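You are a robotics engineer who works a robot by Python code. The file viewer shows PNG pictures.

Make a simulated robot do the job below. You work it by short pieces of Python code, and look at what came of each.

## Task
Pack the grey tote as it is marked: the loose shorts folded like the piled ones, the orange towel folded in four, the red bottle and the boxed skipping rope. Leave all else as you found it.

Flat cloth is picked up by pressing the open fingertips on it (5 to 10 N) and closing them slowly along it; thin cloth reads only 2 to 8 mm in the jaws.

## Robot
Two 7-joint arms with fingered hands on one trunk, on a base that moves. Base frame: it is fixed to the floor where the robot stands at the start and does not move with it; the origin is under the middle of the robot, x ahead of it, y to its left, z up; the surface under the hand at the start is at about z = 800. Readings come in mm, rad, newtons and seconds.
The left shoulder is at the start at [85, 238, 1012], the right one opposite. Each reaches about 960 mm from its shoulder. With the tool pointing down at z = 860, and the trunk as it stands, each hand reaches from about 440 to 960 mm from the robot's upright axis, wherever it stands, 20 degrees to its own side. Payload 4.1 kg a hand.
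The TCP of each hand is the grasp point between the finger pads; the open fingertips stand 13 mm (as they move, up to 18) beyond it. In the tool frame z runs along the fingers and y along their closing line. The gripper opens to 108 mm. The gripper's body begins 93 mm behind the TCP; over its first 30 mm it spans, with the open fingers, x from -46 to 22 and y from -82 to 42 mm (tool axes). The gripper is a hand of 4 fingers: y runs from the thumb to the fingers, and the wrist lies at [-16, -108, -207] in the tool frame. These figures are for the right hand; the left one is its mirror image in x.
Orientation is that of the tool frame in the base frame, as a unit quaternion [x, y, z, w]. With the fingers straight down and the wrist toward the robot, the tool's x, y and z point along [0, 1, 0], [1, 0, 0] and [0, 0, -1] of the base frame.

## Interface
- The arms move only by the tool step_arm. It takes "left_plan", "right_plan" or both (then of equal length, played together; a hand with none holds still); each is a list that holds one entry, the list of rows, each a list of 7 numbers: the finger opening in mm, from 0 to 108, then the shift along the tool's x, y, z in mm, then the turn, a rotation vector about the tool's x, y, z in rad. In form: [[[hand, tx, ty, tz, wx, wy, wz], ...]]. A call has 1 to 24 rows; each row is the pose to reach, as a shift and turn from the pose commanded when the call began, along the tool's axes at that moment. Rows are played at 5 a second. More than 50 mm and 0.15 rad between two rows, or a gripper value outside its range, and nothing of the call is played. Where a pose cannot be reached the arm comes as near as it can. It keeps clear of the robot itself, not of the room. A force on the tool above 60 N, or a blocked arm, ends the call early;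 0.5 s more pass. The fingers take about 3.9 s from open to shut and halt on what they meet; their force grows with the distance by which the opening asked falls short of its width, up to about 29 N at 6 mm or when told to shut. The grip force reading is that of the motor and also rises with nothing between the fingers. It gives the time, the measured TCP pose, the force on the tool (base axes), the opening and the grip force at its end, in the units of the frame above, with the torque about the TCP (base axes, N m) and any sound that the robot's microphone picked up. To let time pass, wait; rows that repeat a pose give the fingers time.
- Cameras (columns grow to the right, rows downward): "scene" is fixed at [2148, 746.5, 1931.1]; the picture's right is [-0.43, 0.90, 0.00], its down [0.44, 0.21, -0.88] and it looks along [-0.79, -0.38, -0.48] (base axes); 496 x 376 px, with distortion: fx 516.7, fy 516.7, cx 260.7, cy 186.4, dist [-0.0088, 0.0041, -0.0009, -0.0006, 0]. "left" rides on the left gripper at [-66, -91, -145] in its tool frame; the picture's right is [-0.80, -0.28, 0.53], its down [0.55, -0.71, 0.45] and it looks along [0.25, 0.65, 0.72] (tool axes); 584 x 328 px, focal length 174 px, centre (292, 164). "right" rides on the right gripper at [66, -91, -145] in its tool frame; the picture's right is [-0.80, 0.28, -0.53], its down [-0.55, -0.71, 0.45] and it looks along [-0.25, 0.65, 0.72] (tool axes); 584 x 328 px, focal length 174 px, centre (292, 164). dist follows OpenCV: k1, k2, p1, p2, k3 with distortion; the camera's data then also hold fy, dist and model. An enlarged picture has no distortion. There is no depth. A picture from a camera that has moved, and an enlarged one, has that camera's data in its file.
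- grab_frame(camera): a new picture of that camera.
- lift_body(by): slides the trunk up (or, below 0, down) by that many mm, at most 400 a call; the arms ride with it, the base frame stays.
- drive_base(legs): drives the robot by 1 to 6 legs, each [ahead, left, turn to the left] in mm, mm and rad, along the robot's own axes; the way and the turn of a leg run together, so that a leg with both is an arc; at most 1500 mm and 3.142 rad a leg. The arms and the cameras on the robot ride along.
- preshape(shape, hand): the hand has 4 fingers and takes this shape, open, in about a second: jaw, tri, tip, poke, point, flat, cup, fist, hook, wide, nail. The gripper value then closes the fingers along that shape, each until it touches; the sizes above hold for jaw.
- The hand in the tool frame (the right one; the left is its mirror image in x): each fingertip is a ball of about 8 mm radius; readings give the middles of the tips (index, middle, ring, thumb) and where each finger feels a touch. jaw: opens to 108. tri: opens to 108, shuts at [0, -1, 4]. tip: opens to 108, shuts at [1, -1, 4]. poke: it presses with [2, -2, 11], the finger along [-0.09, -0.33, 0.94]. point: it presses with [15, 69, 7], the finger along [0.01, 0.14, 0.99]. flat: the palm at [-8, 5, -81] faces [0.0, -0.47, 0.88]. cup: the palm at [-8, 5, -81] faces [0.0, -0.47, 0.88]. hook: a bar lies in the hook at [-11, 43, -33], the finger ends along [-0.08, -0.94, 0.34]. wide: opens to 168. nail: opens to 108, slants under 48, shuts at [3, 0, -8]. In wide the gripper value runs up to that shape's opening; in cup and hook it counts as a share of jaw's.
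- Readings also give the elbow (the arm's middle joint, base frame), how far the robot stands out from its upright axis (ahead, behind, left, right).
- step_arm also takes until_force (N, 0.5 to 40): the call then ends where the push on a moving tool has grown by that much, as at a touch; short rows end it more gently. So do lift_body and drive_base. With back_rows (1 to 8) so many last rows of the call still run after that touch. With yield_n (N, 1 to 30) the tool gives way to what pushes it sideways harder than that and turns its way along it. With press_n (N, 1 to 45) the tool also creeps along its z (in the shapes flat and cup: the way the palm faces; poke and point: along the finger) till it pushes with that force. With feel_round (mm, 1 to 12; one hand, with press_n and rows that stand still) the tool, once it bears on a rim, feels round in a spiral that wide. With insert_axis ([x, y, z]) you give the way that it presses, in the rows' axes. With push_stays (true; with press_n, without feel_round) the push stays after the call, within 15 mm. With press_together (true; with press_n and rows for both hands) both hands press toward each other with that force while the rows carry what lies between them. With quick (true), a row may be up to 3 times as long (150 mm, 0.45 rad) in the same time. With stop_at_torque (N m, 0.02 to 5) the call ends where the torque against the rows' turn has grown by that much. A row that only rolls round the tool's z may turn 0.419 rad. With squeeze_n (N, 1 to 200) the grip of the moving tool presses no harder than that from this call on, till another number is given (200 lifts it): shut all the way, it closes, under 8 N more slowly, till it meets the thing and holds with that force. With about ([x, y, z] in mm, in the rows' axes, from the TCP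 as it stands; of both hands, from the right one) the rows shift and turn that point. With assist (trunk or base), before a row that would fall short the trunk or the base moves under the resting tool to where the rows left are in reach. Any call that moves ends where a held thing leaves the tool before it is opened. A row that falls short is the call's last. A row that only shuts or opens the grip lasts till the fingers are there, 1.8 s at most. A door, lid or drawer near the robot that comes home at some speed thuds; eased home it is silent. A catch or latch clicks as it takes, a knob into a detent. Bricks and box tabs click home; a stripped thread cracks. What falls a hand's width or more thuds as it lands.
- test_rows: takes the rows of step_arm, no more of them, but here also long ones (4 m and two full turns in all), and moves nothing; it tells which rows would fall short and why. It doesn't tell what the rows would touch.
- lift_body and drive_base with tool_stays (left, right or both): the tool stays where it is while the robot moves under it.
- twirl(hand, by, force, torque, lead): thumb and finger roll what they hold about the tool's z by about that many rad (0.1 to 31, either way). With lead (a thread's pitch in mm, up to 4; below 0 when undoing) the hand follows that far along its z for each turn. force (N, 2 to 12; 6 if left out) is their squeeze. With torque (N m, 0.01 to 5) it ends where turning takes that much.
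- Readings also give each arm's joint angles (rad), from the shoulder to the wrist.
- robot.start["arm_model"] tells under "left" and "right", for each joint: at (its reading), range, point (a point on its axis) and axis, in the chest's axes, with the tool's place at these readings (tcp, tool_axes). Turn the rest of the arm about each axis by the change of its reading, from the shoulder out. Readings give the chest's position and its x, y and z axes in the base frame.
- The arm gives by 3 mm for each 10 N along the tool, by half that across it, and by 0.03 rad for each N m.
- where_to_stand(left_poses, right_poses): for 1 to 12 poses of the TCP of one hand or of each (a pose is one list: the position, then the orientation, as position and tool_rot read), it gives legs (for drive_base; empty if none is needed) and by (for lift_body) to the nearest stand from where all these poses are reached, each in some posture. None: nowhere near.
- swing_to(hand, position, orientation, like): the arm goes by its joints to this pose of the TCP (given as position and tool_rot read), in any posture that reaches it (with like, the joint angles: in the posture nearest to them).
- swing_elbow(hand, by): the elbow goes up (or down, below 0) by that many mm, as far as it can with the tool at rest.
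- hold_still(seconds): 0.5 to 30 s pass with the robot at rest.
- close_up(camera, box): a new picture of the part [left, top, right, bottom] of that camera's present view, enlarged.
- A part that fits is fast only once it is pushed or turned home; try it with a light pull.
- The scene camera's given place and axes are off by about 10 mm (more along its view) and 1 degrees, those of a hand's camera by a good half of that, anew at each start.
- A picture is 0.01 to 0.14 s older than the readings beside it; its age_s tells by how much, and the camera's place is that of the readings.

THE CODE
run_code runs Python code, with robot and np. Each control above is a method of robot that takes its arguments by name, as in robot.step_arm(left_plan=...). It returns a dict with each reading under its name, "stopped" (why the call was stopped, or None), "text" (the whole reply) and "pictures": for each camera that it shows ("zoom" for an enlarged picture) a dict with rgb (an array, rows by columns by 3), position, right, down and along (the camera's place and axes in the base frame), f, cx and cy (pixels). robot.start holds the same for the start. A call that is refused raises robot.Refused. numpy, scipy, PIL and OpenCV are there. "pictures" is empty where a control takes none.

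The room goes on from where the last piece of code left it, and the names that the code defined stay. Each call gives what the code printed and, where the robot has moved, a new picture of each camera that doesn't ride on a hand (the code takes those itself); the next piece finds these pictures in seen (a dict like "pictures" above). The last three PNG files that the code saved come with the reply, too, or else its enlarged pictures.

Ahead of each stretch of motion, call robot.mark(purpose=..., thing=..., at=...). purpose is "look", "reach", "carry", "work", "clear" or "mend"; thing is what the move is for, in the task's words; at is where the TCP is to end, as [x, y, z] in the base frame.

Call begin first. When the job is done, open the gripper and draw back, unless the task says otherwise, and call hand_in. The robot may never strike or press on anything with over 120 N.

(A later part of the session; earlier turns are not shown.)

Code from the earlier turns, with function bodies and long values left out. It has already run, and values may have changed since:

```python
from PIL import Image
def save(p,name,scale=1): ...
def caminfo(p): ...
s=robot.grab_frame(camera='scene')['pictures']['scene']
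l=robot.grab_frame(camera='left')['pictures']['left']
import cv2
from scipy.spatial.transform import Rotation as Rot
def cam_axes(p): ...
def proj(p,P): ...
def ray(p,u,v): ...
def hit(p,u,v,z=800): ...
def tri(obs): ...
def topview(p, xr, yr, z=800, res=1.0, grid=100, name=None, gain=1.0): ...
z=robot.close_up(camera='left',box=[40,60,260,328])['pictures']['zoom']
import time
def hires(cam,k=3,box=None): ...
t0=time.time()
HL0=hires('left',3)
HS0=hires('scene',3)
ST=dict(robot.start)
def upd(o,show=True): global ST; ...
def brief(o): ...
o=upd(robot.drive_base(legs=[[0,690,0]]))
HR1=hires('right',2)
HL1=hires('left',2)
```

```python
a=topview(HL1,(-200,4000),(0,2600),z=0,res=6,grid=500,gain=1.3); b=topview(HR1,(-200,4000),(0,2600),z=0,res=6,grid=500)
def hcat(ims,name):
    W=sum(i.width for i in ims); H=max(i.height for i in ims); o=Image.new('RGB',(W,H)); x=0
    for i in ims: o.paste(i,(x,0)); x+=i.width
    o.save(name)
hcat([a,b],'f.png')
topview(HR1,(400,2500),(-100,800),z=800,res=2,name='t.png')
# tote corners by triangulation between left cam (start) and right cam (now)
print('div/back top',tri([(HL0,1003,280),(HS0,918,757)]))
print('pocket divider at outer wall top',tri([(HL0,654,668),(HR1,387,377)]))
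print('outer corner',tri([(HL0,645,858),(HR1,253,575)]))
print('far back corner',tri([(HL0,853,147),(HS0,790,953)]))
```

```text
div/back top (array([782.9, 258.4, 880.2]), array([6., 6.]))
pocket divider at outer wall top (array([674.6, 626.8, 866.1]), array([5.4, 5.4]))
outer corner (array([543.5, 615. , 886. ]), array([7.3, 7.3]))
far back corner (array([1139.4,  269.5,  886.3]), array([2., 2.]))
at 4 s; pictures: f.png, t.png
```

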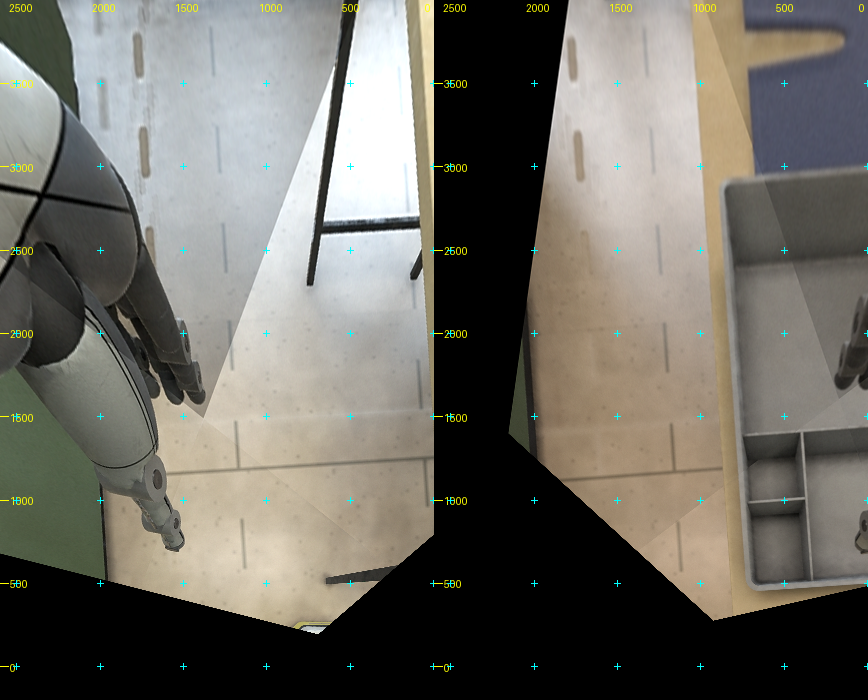

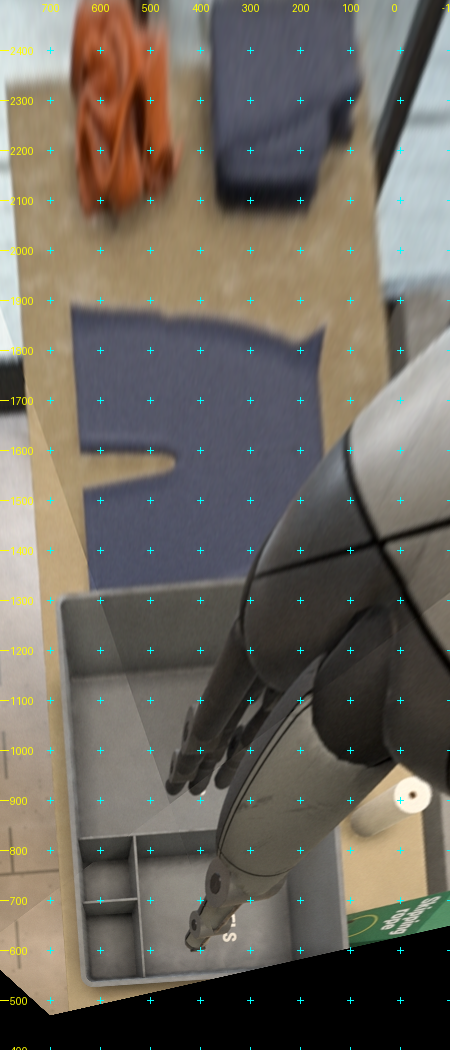

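```python
x0,y0,h0=ST['robot x, y, heading']; HD=-1.506
th=HD-h0; Rr=430
cx_,cy_=x0+Rr*np.cos(h0),y0+Rr*np.sin(h0)
e=np.array([cx_-Rr*np.cos(HD),cy_-Rr*np.sin(HD)]); print(e)
d=np.array([1525,1085])-e
leg2=[d@[np.cos(HD),np.sin(HD)], d@[-np.sin(HD),np.cos(HD)],0]; print(leg2)
robot.mark(purpose='reach',thing='loose shorts',at=[1940,555,982])
o=upd(robot.drive_base(legs=[[0,float(Rr*abs(th)),float(th)],[float(leg2[0]),float(leg2[1]),0]]))
HR2=hires('right',3); HL2=hires('left',3)
save(HR2,'hr.png'); save(HL2,'hl.png')
```

```text
[ 407.72073792 1124.20778199]
[np.float64(111.47044582406548), np.float64(1112.395855504304), 0]
t 13.8 stopped None | base [1501.3, 1090.5, -1.487] chest [1503.5, 1086.0, 1005.7]
  left [1926.8, 565.3, 981.5] [0.999, 0.041, -0.001, -0.001] F [-0.5, 0.8, -0.2] open 107.7 gf 0.1 elb [2102.0, 886.0, 975.0]
  right [1392.7, 431.1, 1028.9] [0.999, 0.041, -0.001, -0.002] F [0.4, -0.2, 0.8] open 108.0 gf 0.0 elb [1083.0, 658.0, 1109.0]
  ## cut short: leg 1
at 14 s; pictures: scene, hr.png, hl.png
```

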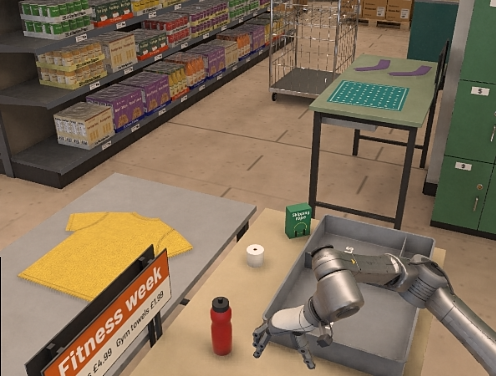

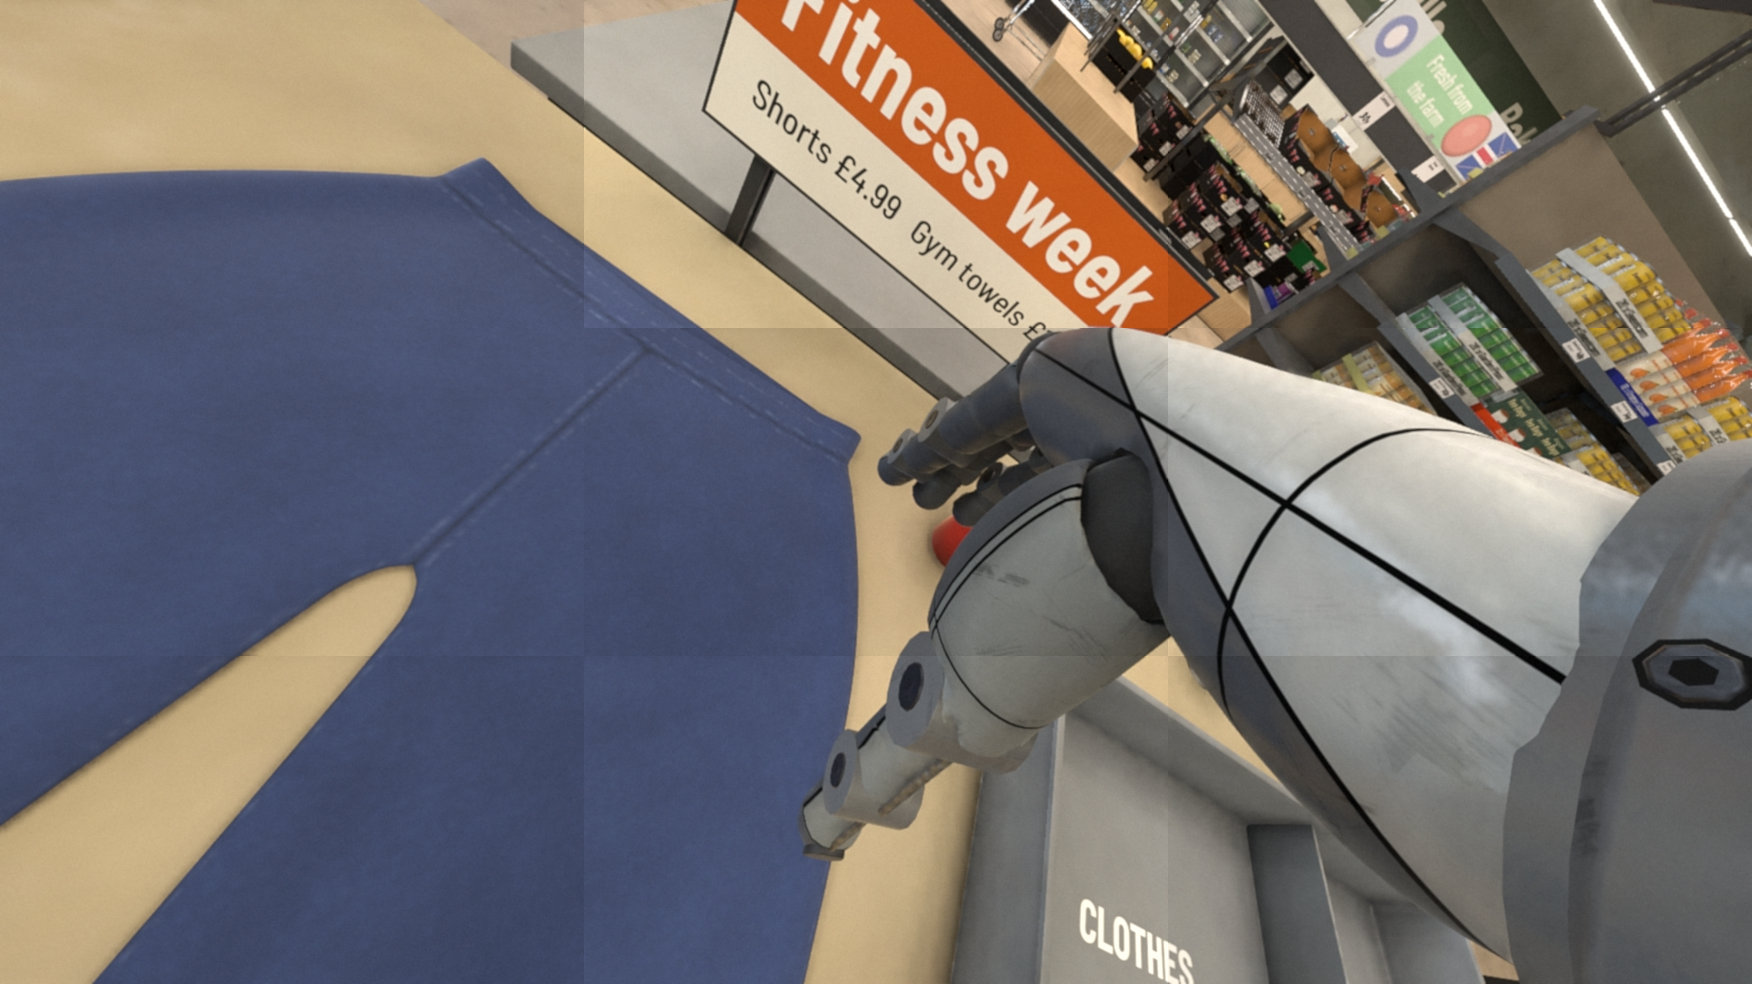

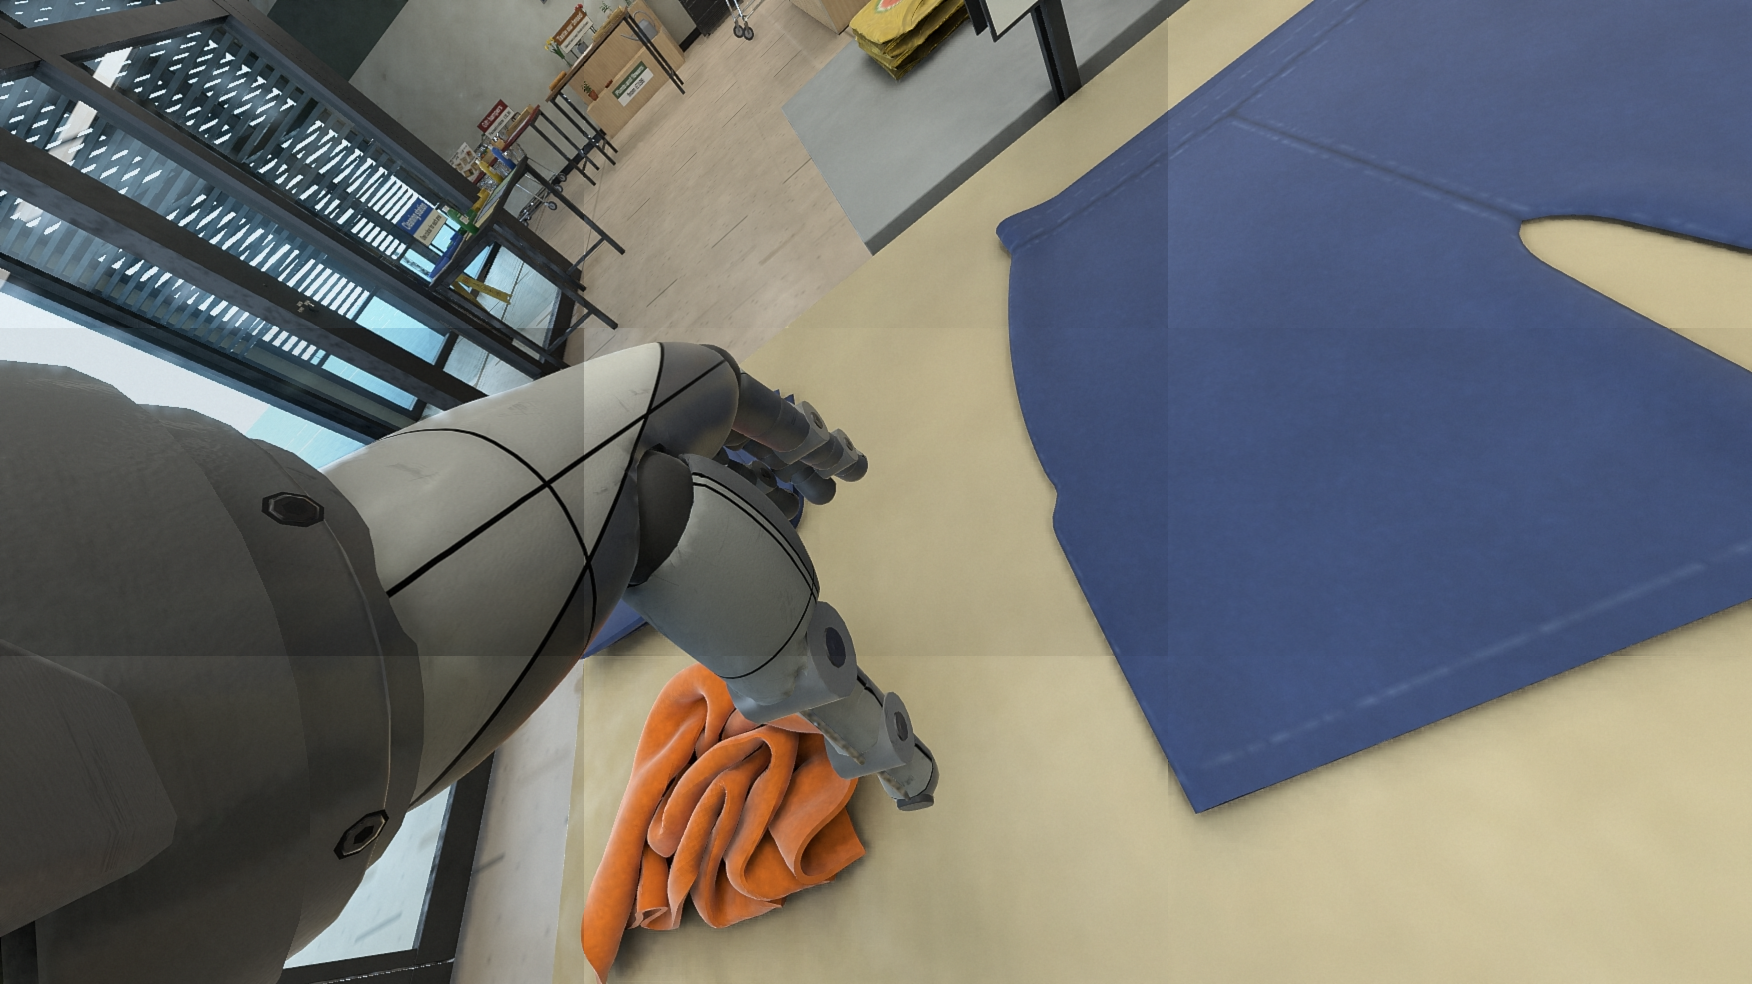

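```python
print(o['text'])
a=topview(HL2,(1200,2400),(0,850),z=803,res=1.3); b=topview(HR2,(1200,2400),(0,850),z=803,res=1.3)
hcat([a,b],'t.png')
print('crotch',tri([(HL2,1521,226),(HR2,414,566)]))
print('seam top',tri([(HL2,1233,117),(HR2,647,349)]))
print('waist corner +x',tri([(HL2,998,230),(HR2,484,159)]))
print('waist notch +x',tri([(HL2,1012,255),(HR2,440,178)]))
Image.fromarray(HL0['rgb'][0:200,630:880]).resize((1000,800),Image.LANCZOS).save('p.png')
```

```text
t: 13.8
left_position: [1926.8, 565.3, 981.5]
left_tool_rot: [0.999, 0.041, -0.001, -0.001]
left_force: [-0.5, 0.8, -0.2]
left_moment: [-0.08, -0.12, 0.14]
left_opening: 107.7
left_gripper_force: 0.1
left_shape: jaw
left_fingertips: [[-9.2, 61.4, 3.9], [9.9, 62.4, 4.2], [27.6, 61.5, -0.2], [7.2, -60.5, 2.5]]
left_joint angles: [0.744, 1.285, -0.093, 2.232, 1.285, -1.77, 0.864]
left_elbow: [2102.0, 886.0, 975.0]
right_position: [1392.7, 431.1, 1028.9]
right_tool_rot: [0.999, 0.041, -0.001, -0.002]
right_force: [0.4, -0.2, 0.8]
right_moment: [0.25, 0.16, -0.04]
right_opening: 108.0
right_gripper_force: 0.0
right_shape: jaw
right_fingertips: [[8.6, 61.5, 3.9], [-9.6, 61.9, 3.9], [-27.6, 62.2, -0.1], [-7.4, -61.2, 2.2]]
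right_joint angles: [1.548, 1.018, -0.831, 1.614, -1.885, 1.658, -2.283]
right_elbow: [1083.0, 658.0, 1109.0]
trunk travel left (down, up): [-513.0, 427.0]
robot x, y, heading: [1501.3, 1090.5, -1.487]
stands out: [730.0, 290.0, 660.0, 530.0]
chest position: [1503.5, 1086.0, 1005.7]
chest axes: [[0.082, -0.9966, -0.0041], [0.9966, 0.082, -0.001], [0.0014, -0.004, 1.0]]
cut short: leg 1
crotch (array([1573.8,  441.5,  792.3]), array([5.7, 5.7]))
seam top (array([1589.8,  212. ,  796.1]), array([1., 1.]))
waist corner +x (array([1784.5,  167.8,  809.9]), array([1.4, 1.4]))
waist notch +x (array([1787.2,  205.7,  802.4]), array([2.7, 2.7]))
at 14 s; pictures: t.png, p.png
```

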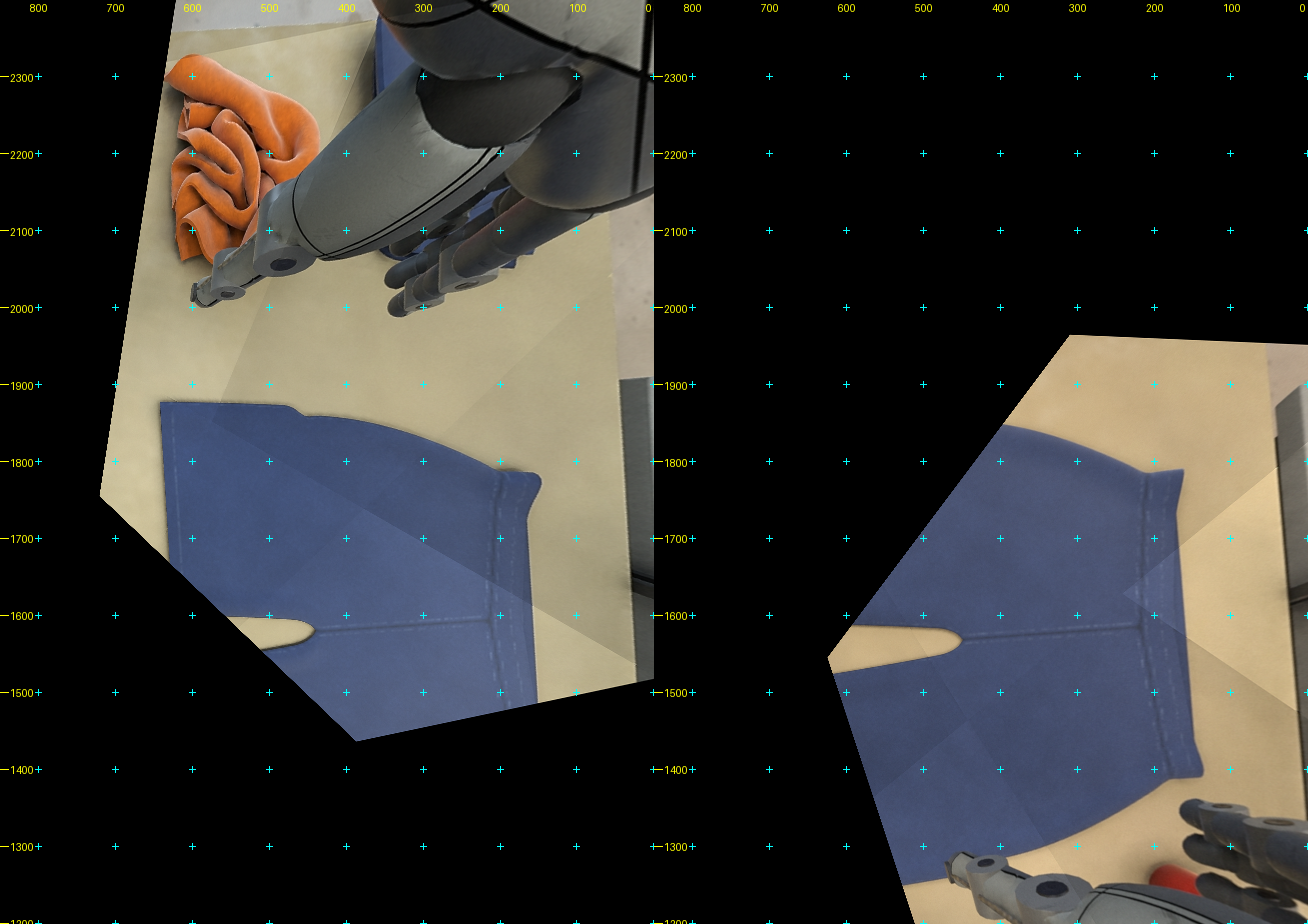

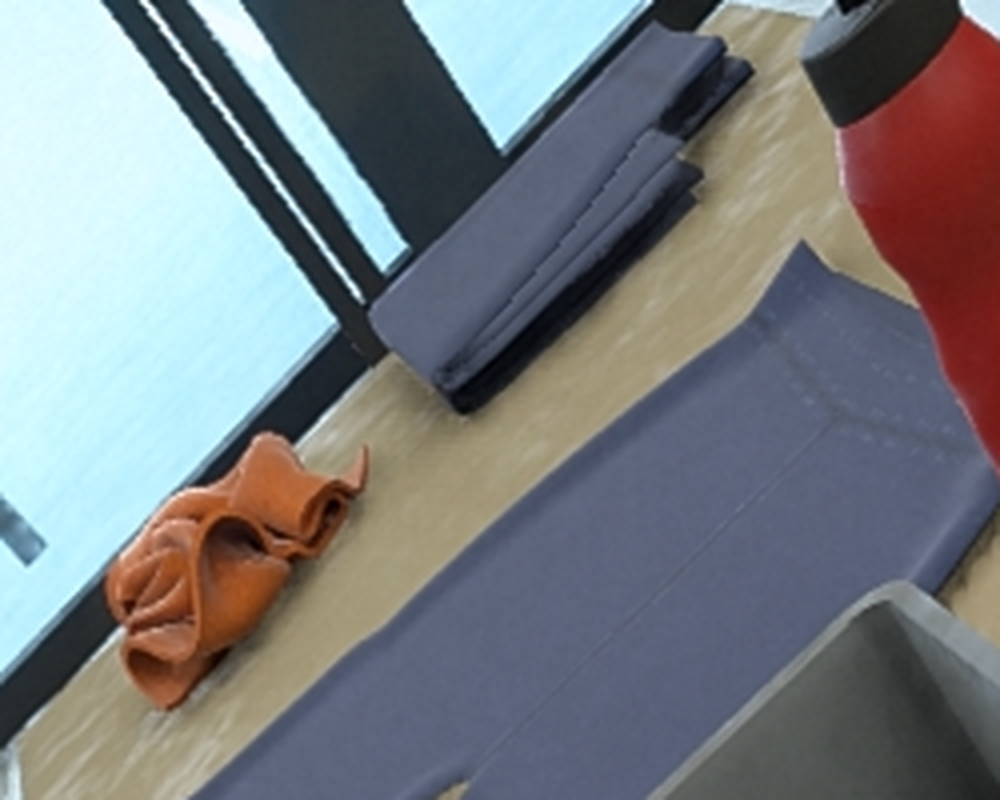

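```python
AM=robot.start['arm_model']
def fk_chest(h,q):
    m=AM[h]; R=np.eye(3); t=np.zeros(3); pts=[]; axs=[]
    for i in range(7):
        p=np.array(m['point'][i]); a=np.array(m['axis'][i]); a=a/np.linalg.norm(a)
        pts.append(R@p+t); axs.append(R@a)
        Ri=Rot.from_rotvec(a*(q[i]-m['at'][i])).as_matrix()
        t=R@(p-Ri@p)+t; R=R@Ri
    return R@np.array(m['tcp'])+t, R@np.array(m['tool_axes']).T, np.array(pts), np.array(axs)
def chest():
    return np.array(ST['chest position']), np.array(ST['chest axes'])
c,A=chest(); print(A)
for h in('left','right'):
    p,R,pts,axs=fk_chest(h,ST[h+'_joint angles'])
    print(c+A@p, c+A.T@p, ST[h+'_position'])
def pose(h): return np.array(ST[h+'_position'],float), Rot.from_quat(ST[h+'_tool_rot'])
def Rdown(yaw,tilt=0,roll=0):
    # yaw: direction of tool y (thumb->fingers) in the base frame; tilt: fingers swing toward tool y; roll: about tool y
    y=np.array([np.cos(yaw),np.sin(yaw),0]); z=np.array([0,0,-1.]); x=np.cross(y,z)
    return Rot.from_matrix(np.array([x,y,z]).T)*Rot.from_rotvec([-tilt,0,0])*Rot.from_rotvec([0,roll,0])
print(Rdown(0).as_quat(), Rdown(-1.487).as_quat())
def row(h,p,R,g,p0=None,R0=None):
    if p0 is None: p0,R0=pose(h)
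    return [float(g)]+[float(v) for v in R0.inv().apply(np.array(p,float)-p0)]+[float(v) for v in (R0.inv()*R).as_rotvec()]
tr=robot.test_rows(left_plan=[[row('left',[1855,600,830],Rdown(-1.5),60),row('left',[1560,580,1050],Rdown(-1.9),60),row('left',[1270,560,830],Rdown(-2.5),60)]],
   right_plan=[[row('right',[1765,210,830],Rdown(-1.2),60),row('right',[1590,200,950],Rdown(-1.5),60),row('right',[1410,185,830],Rdown(-1.5),60)]])
print(tr)
```

```text
[[ 0.082  -0.9966 -0.0041]
 [ 0.9966  0.082  -0.001 ]
 [ 0.0014 -0.004   1.    ]]
[1171.0735619  1665.07759369  985.90872551] [1926.1548701   569.15415507  984.02114023] [1926.8, 565.3, 981.5]
[1720.14414098 1709.73325167 1034.78883118] [1391.6521833   435.08838125 1030.77718024] [1392.7, 431.1, 1028.9]
[0.70710678 0.70710678 0.         0.        ] [0.9991224  0.04188591 0.         0.        ]
{'stopped': None, 'text': 'left hand would fall short: row 2, 3 (row 2: joint 4, 6 at its end (1 is at the shoulder); short by 311.0 mm and 0.332 rad; another posture of the arm reaches the last pose; with assist the robot looks for a place from which the rows are in reach)\nright hand would fall short: row 1, 2, 3 (row 1: joint 4, 7 at its end (1 is at the shoulder); short by 107.0 mm and 0.052 rad; another posture of the arm reaches the last pose; with assist the robot looks for a place from which the rows are in reach)\nleft fingertips at the last pose, as now bent (base frame): [[1215.0, 532.0, 826.0], [1226.0, 516.0, 826.0], [1236.0, 501.0, 830.0], [1322.0, 592.0, 828.0]]\nright fingertips at the last pose, as now bent (base frame): [[1422.0, 125.0, 828.0], [1404.0, 123.0, 828.0], [1386.0, 122.0, 831.0], [1398.0, 246.0, 829.0]]', 'left hand would fall short': 'row 2, 3 (row 2: joint 4, 6 at its end (1 is at the shoulder); short by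 311.0 mm and 0.332 rad; another posture of the arm reaches the last pose; with assist the robot looks for a place from which the rows are in reach)', 'right hand would fall short': 'row 1, 2, 3 (row 1: joint 4, 7 at its end (1 is at the shoulder); short by 107.0 mm and 0.052 rad; another posture of the arm reaches the last pose; with assist the robot looks for a place from which the rows are in reach)', 'left fingertips at the last pose, as now bent (base frame)': [[1215.0, 532.0, 826.0], [1226.0, 516.0, 826.0], [1236.0, 501.0, 830.0], [1322.0, 592.0, 828.0]], 'right fingertips at the last pose, as now bent (base frame)': [[1422.0, 125.0, 828.0], [1404.0, 123.0, 828.0], [1386.0, 122.0, 831.0], [1398.0, 246.0, 829.0]], 'pictures': {}}
at 14 s; pictures: scene
```

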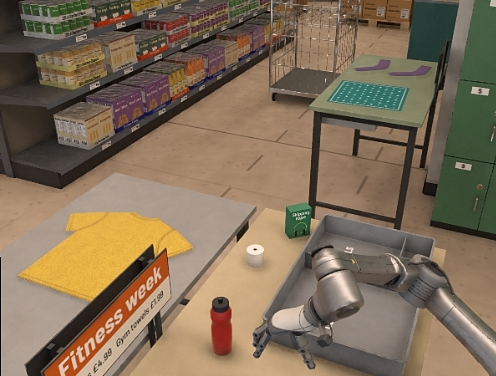

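```python
RNG={h:np.array(AM[h]['range']) for h in AM}
_P={h:np.array(AM[h]['point']) for h in AM}; _A={h:np.array(AM[h]['axis'])/np.linalg.norm(AM[h]['axis'],axis=1)[:,None] for h in AM}
_K={h:[np.array([[0,-a[2],a[1]],[a[2],0,-a[0]],[-a[1],a[0],0]]) for a in _A[h]] for h in AM}
_K2={h:[k@k for k in _K[h]] for h in AM}; _AT={h:np.array(AM[h]['at']) for h in AM}
_T={h:np.array(AM[h]['tcp']) for h in AM}; _TA={h:Rot.from_matrix(np.array(AM[h]['tool_axes']).T).as_matrix() for h in AM}
I3=np.eye(3)
def fk_chest(h,q):
    R=I3; t=np.zeros(3); pts=np.empty((7,3)); axs=np.empty((7,3)); d=np.asarray(q)-_AT[h]; sn=np.sin(d); cs=1-np.cos(d)
    for i in range(7):
        p=_P[h][i]; pts[i]=R@p+t; axs[i]=R@_A[h][i]
        Ri=I3+sn[i]*_K[h][i]+cs[i]*_K2[h][i]
        R=R@Ri; t=pts[i]-R@p
    return R@_T[h]+t, R@_TA[h], pts, axs
def rv(M): return cv2.Rodrigues(M)[0].ravel()
def ik(h,p,R,q0,iters=30,ns=0.15):
    q=np.array(q0,float); lo,hi=RNG[h].T; mid=(lo+hi)/2; hw=(hi-lo)/2
    for it in range(iters):
        pc,Rc,pts,axs=fk_chest(h,q)
        e=np.r_[(p-pc)/300,rv(R@Rc.T)]
        J=np.vstack([np.cross(axs,pc-pts).T/300,axs.T])
        u=(q-mid)/hw
        W=1/(1+20*np.abs(u)**12)
        Ji=(W[:,None]*J.T)@np.linalg.inv((J*W)@J.T+1e-3*np.eye(6))
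        g=-np.sign(u)*np.abs(u)**5
        dq=Ji@e+(np.eye(7)-Ji@J)@g*(ns if it<iters-6 else 0)
        n=np.abs(dq).max()
        if n>0.3: dq*=0.3/n
        q=np.clip(q+dq,lo,hi)
    pc,Rc,pts,axs=fk_chest(h,q)
    return q,np.linalg.norm(p-pc)+200*np.linalg.norm(rv(R@Rc.T)),np.min(np.minimum(q-lo,hi-q))
def to_chest(stand,p,R):
    x,y,hd,zc=stand; Rb=Rot.from_euler('z',hd).as_matrix()
    return Rb.T@(np.array(p,float)-[x,y,zc])-[4,0,0], Rb.T@R.as_matrix()
def segd(a,b,c,d):
    s=np.linspace(0,1,8)[:,None]; P=a+(b-a)*s; Q=c+(d-c)*s
    return np.min(np.linalg.norm(P[:,None]-Q[None],axis=-1))
def caps(h,q):
    pc,Rc,pts,axs=fk_chest(h,q)
    return [(pts[1],pts[3],60),(pts[3],pts[5],55),(pts[5],pc+Rc@[0,-40,-100],55),(pc+Rc@[0,-40,-100],pc,35)]
def armgap(ql,qr):
    return min(segd(a,b,c,d)-r1-r2 for a,b,r1 in caps('left',ql) for c,d,r2 in caps('right',qr))
# workspace map, left hand, tool straight down at z=812
for zc in (1006,1150,1300):
    print('chest',zc)
    for ah in range(900,250,-100):
        ln=''
        for lf in range(600,-401,-100):
            best='.'
            s_=''
            for yw,ch in ((0.8,'L'),(0,'0'),(-0.8,'r'),(-1.57,'R')):
                p,R=to_chest((0,0,0,zc),[ah,lf,812],Rdown(yw))
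                q,e,m=ik('left',p,R,ST['left_joint angles'],iters=25)
                s_+=ch if (e<3 and m>0.03) else '.'
            ln+=s_+' '
        print(ah,ln)
```

```text
chest 1006
900 .... .... L0.. L0.. L0.. .0.. .... .... .... .... .... 
800 L0.. L0.. L0r. L0r. L0rR L0rR L0r. .0r. .0r. .... .... 
700 L0r. L0rR L0rR L0rR L0rR L0rR L0rR L0rR L0rR .0r. .... 
600 L0rR L0rR L0rR L0rR L0rR L0rR L0rR L0rR L0rR .0rR ..r. 
500 L0rR L0rR .0rR ..rR ..rR L.rR L0rR L0rR L0rR L0rR .0rR 
400 L0rR .0rR ..rR ...R .... .... L... L0rR L0rR L0rR .0rR 
300 .0rR ..rR ...R .... .... .... .... L... L0rR L0rR .0rR 
chest 1150
900 .... .... .... .0.. .0.. .0.. .... .... .... .... .... 
800 L0.. L0.. L0r. L0r. L0r. L0r. L0r. .0r. .... .... .... 
700 L0r. L0r. L0rR L0rR L0rR L0rR L0rR L0rR .0rR ..r. .... 
600 L0rR L0rR L0rR L0rR L0rR L0rR L0rR L0rR L0rR .0rR ..r. 
500 L0rR L0rR L0rR L0rR L0rR L0rR L0rR L0rR L0rR .0rR ..rR 
400 L0rR L0rR .0rR ...R ...R .0.R ..rR .0rR .0rR .0rR ..rR 
300 L0rR ..rR ...R .... .... .... .... .0rR .0rR .0rR ..rR 
chest 1300
900 .... .... .... .... .... .... .... .... .... .... .... 
800 .... L0.. L0.. L0r. L0r. L0r. .0r. .... .... .... .... 
700 L0.. L0r. L0r. L0rR L0rR L0rR L0rR L0rR .0r. .... .... 
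600 L0r. L0rR L0rR L0rR L0rR L0rR L0rR L0rR .0rR ..r. .... 
500 L0rR L0rR L0rR L0rR L0rR L0rR L0rR L0rR L0rR .0rR .... 
400 L0rR L0rR L0rR L0rR L0rR L0rR .0rR L0rR L0rR .0rR ...R 
300 L0rR L0rR L0rR L0rR L0rR .0rR .0rR .0rR .0rR ..rR ...R
at 14 s; pictures: none, as the robot has not moved
```

```python
FL0=np.array([1590,212.]); FD=np.array([-17,233.]); FD/=np.linalg.norm(FD); FN=np.array([FD[1],-FD[0]])  # FN to +x
def foldpath(S,n=5,peak=0.92,z0=815):
    S=np.array(S,float); r=(S-FL0)@FN; c=S-r*FN; out=[]
    for s_ in np.linspace(0,1,n):
        u=1-2*s_; hgt=abs(r)*peak*(1-abs(u)**1.4)
        out.append(np.r_[c+u*r*FN,z0+hgt])
    return out
Ph=foldpath([1858,565]); Pw=foldpath([1775,245]); print(np.round(Ph),np.round(Pw))
YAW=np.arctan2(-FD[1],-FD[0]); print(YAW)
def evalstand(stand,near,dyn,dyf,rn,rf,verbose=False):
    far='right' if near=='left' else 'left'
    q={h:ST[h+'_joint angles'] for h in('left','right')}; worst=9; gap=999; err=0
    for i in range(5):
        for h,P,dy,rr in((near,Ph,dyn,rn),(far,Pw,dyf,rf)):
            p,R=to_chest(stand,P[i],Rdown(YAW+dy,0,rr*i/4))
            q[h],e,m=ik(h,p,R,q[h],iters=18 if i==0 else 12); worst=min(worst,m); err=max(err,e)
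            if e>5 and not verbose: return None
        g=armgap(q['left'],q['right']); gap=min(gap,g)
        if verbose: print(i,np.round(q['left'],2),np.round(q['right'],2),round(g),round(err,1))
    return worst,gap
res=[]; t0=time.time()
for near in('left','right'):
  for hd in ((-1.5,-1.2,-0.9) if near=='left' else (-1.5,-1.8,-2.1)):
    for x in (1250,1400,1550,1700,1850):
      for y in (930,1000):
        for zc in (1150,1280):
            r_=evalstand((x,y+(x-1570)*0.065,hd,zc),near,0,0,0,0)
            if r_: res.append((near,hd,x,y,zc,round(r_[0],2),round(r_[1])))
print(time.time()-t0)
for r_ in res: print(r_)
```

```text
[[1858.  565.  815.]
 [1712.  554.  982.]
 [1566.  544. 1085.]
 [1420.  533.  982.]
 [1274.  522.  815.]] [[1775.  245.  815.]
 [1682.  238.  922.]
 [1589.  231.  987.]
 [1495.  225.  922.]
 [1402.  218.  815.]]
-1.4979640080526986
1.2505652904510498
('left', -0.9, 1400, 930, 1150, np.float64(0.02), 40)
('left', -0.9, 1400, 930, 1280, np.float64(0.02), 83)
('left', -0.9, 1400, 1000, 1150, np.float64(0.02), 53)
('right', -1.5, 1550, 1000, 1150, np.float64(0.1), -29)
('right', -1.8, 1700, 930, 1150, np.float64(0.13), 41)
('right', -2.1, 1700, 930, 1150, np.float64(0.06), 11)
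('right', -2.1, 1700, 930, 1280, np.float64(0.0), 54)
('right', -2.1, 1700, 1000, 1150, np.float64(0.08), 12)
('right', -2.1, 1700, 1000, 1280, np.float64(0.0), 35)
at 14 s; pictures: none, as the robot has not moved
```

```python
def evalpath(stand,paths,q0=None,verbose=False,it0=25,it=14):
    q={h:np.array((q0 or {}).get(h,ST[h+'_joint angles'])) for h in('left','right')}; worst=9; gap=999; err=0
    n=len(next(iter(paths.values())))
    for i in range(n):
        for h in paths:
            p,R=to_chest(stand,*paths[h][i])
            q[h],e,m=ik(h,p,R,q[h],iters=it0 if i==0 else it)
            lo,hi=RNG[h].T; mm=np.minimum(q[h]-lo,hi-q[h]); mm[3]=min(hi[3]-q[h][3],(q[h][3]-0.35)*0.7)
            worst=min(worst,mm.min()); err=max(err,e)
        g=armgap(q['left'],q['right']); gap=min(gap,g)
        if verbose: print(i,np.round(q['left'],2),np.round(q['right'],2),round(g),round(err,1))
    return worst,gap,err
def mk(v,rev,roll):
    x,y,hd,zc,dl,dr=v
    idx=list(range(5))[::-1] if rev else list(range(5)); sg=-1 if rev else 1
    return (x,y,hd,zc),{'left':[(Ph[i],Rdown(YAW+dl,0,sg*roll*k/4)) for k,i in enumerate(idx)],'right':[(Pw[i],Rdown(YAW+dr,0,sg*roll*k/4)) for k,i in enumerate(idx)]}
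print('z axis with roll +0.5',Rdown(YAW,0,0.5).apply([0,0,1]))
rng=np.random.default_rng(0)
def opt(rev,roll,n=250):
    v=np.array([1400,970,-0.9,1230,0,0.]); sc=np.array([40,25,0.12,35,0.12,0.12])
    def f(v):
        w,g,e=evalpath(*mk(v,rev,roll)); return min(w,0.3)+min(g,90)/400-e/50-0.15*(abs(v[4])+abs(v[5])),(w,g,e)
    b,bi=f(v)
    for k in range(n):
        u=v+sc*rng.normal(size=6)*(1 if k<n/2 else 0.4); u[1]=max(u[1],950); u[4:]=np.clip(u[4:],-0.35,0.35)
        c_,ci=f(u)
        if c_>b: v,b,bi=u,c_,ci
    return v,bi
for rev in(False,True):
    for roll in(0,0.6):
        v,bi=opt(rev,roll,120); print(rev,roll,np.round(v,2),np.round(bi,2))
```

```text
z axis with roll +0.5 [ 0.47815453  0.03488681 -0.87758256]
False 0 [ 1.38385e+03  9.78280e+02 -1.01000e+00  1.17917e+03 -1.20000e-01
  3.00000e-02] [ 0.14 92.22  0.  ]
False 0.6 [ 1.24253e+03  9.56550e+02 -7.00000e-01  1.19937e+03 -2.90000e-01
  2.90000e-01] [3.0000e-02 1.0397e+02 0.0000e+00]
True 0 [ 1.26449e+03  9.50850e+02 -6.40000e-01  1.19466e+03 -0.00000e+00
 -0.00000e+00] [ 0.14 93.53  0.  ]
True 0.6 [ 1.47673e+03  9.74130e+02 -1.14000e+00  1.17414e+03 -2.70000e-01
  3.40000e-01] [ 0.08 72.64  0.  ]
at 14 s; pictures: none, as the robot has not moved
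```

```python
def leg_to(x,y,hd,fr=None):
    x0,y0,h0=fr if fr is not None else ST['robot x, y, heading']
    th=hd-h0; d=np.array([[np.cos(h0),np.sin(h0)],[-np.sin(h0),np.cos(h0)]])@np.array([x-x0,y-y0])
    if abs(th)>1e-4:
        V=np.array([[np.sin(th),-(1-np.cos(th))],[1-np.cos(th),np.sin(th)]])/th; d=np.linalg.solve(V,d)
    return [float(d[0]),float(d[1]),float(th)]
for rev in (False,True):
    for roll in (0,0.4): print(rev,roll,np.round(evalpath(*mk([1420,975,-1.05,1180,-0.1,0.15],rev,roll)),2))
robot.mark(purpose='reach',thing='loose shorts',at=[2025,680,1157])
o=upd(robot.lift_body(by=175))
o=upd(robot.drive_base(legs=[leg_to(1420,975,-1.05)]))
HR3=hires('right',3); HL3=hires('left',3)
save(HR3,'hr.png'); save(HL3,'hl.png')
```

```text
False 0 [8.000e-02 8.475e+01 0.000e+00]
False 0.4 [ 0.   47.84 96.51]
True 0 [7.000e-02 7.074e+01 0.000e+00]
True 0.4 [-0.17 70.74  0.35]
t 16.6 stopped None | base [1501.2, 1090.5, -1.487] chest [1503.4, 1085.0, 1180.8]
  left [1926.9, 564.4, 1155.8] [0.999, 0.041, -0.001, -0.002] F [-0.6, 0.4, -0.8] open 107.7 gf 0.0 elb [2102.0, 886.0, 1149.0]
  right [1392.2, 430.3, 1202.6] [0.999, 0.041, -0.001, -0.002] F [0.3, -0.2, 0.7] open 108.0 gf 0.1 elb [1083.0, 659.0, 1283.0]
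t 18.3 stopped None | base [1421.0, 975.7, -1.047] chest [1426.8, 970.6, 1180.9]
  left [2032.5, 682.8, 1157.2] [0.966, 0.26, -0.001, -0.001] F [0.2, -1.6, 1.2] open 107.7 gf 0.0 elb [2053.1, 1047.0, 1150.0]
  right [1607.4, 332.3, 1204.9] [0.966, 0.26, -0.001, -0.001] F [0.2, 1.0, 0.5] open 108.0 gf 0.1 elb [1230.0, 404.0, 1284.0]
at 18 s; pictures: scene, hr.png, hl.png
```

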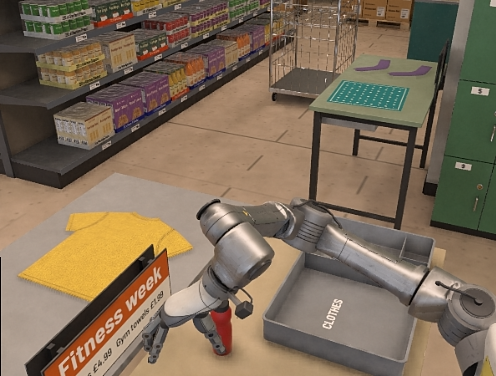

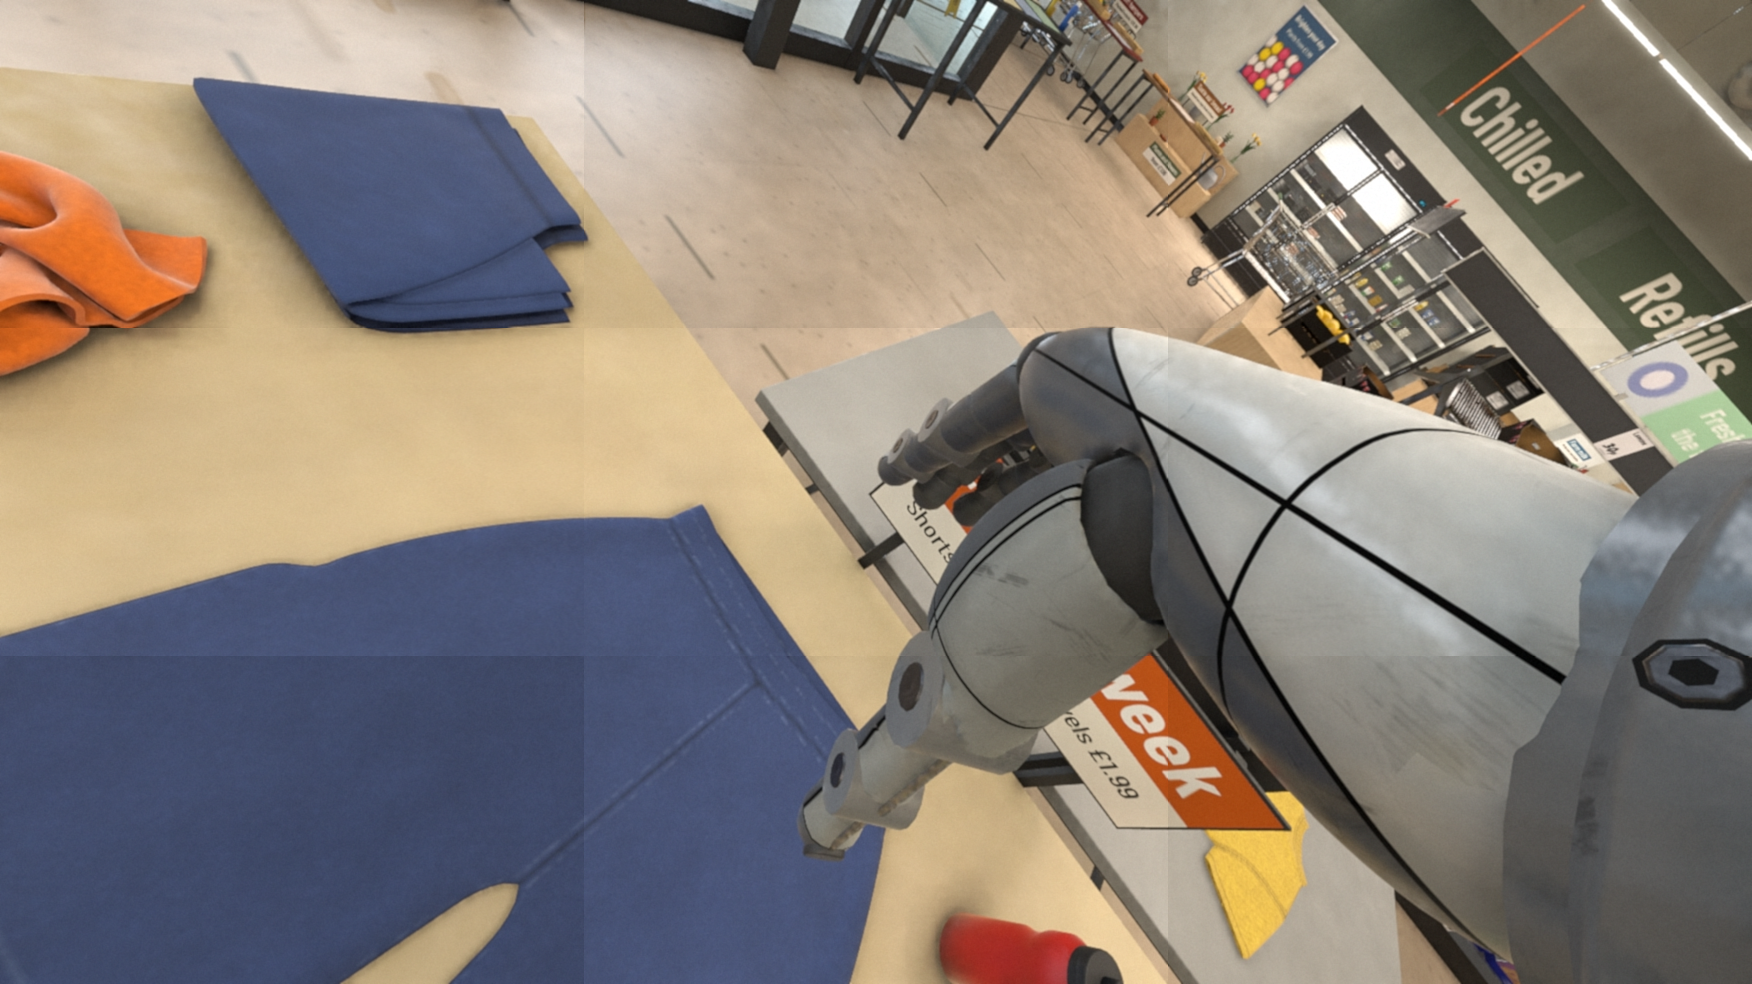

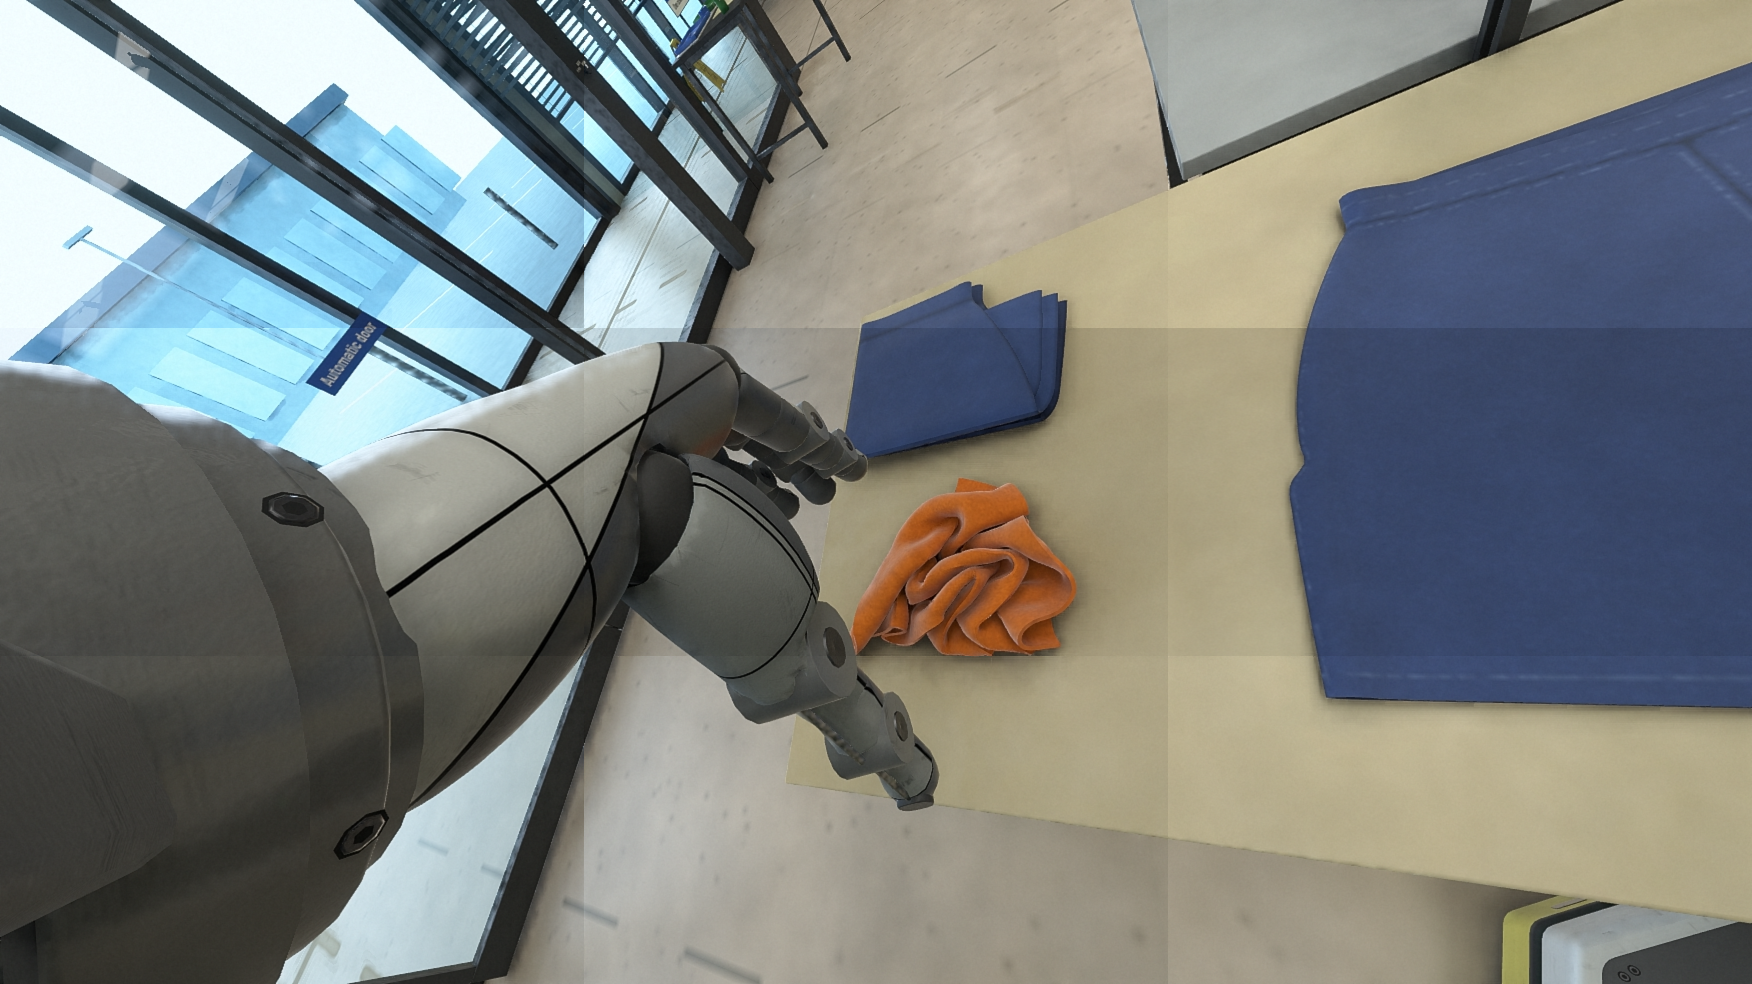

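```python
zp=robot.close_up(camera='right',box=[55,15,205,120])['pictures']['zoom']; save(zp,'z1.png',2)
zq=robot.close_up(camera='left',box=[270,85,370,160])['pictures']['zoom']; save(zq,'z2.png',2)
for n,ob in dict(waist_outer=[(HL3,968,282),(HR3,579,218)],waist_inner=[(HL3,862,324),(HR3,502,110)],hem_outer_top=[(HL3,1041,291),(HR3,570,290)],hem_outer_bot=[(HL3,1067,301),(HR3,570,322)],fold_outer=[(HL3,1040,415),(HR3,347,307)],
   s_waist=[(HL3,1340,198),(HR3,703,507)],s_seam=[(HL3,1678,143),(HR3,758,683)],s_kink=[(HL3,1304,460),(HR3,316,566)]).items(): print(n,tri(ob))
a=topview(HL3,(1200,2400),(0,850),z=803,res=1.3); b=topview(HR3,(1200,2400),(0,850),z=803,res=1.3)
hcat([a,b],'t.png')
```

```text
waist_outer (array([2188.4,  113. ,  824.4]), array([2.1, 2.1]))
waist_inner (array([2370.6,  124. ,  824.9]), array([3.4, 3.4]))
hem_outer_top (array([2084.8,  170.7,  816.7]), array([2.6, 2.6]))
hem_outer_bot (array([2056.9,  181.1,  796.1]), array([3.3, 3.3]))
fold_outer (array([2081. ,  368.9,  819.1]), array([3.2, 3.2]))
s_waist (array([1783.7,  158.5,  797.8]), array([5.6, 5.6]))
s_seam (array([1582.9,  203.1,  784.1]), array([6.8, 6.8]))
s_kink (array([1858. ,  459.8,  800.8]), array([8., 8.]))
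at 18 s; pictures: z1.png, z2.png, t.png
```

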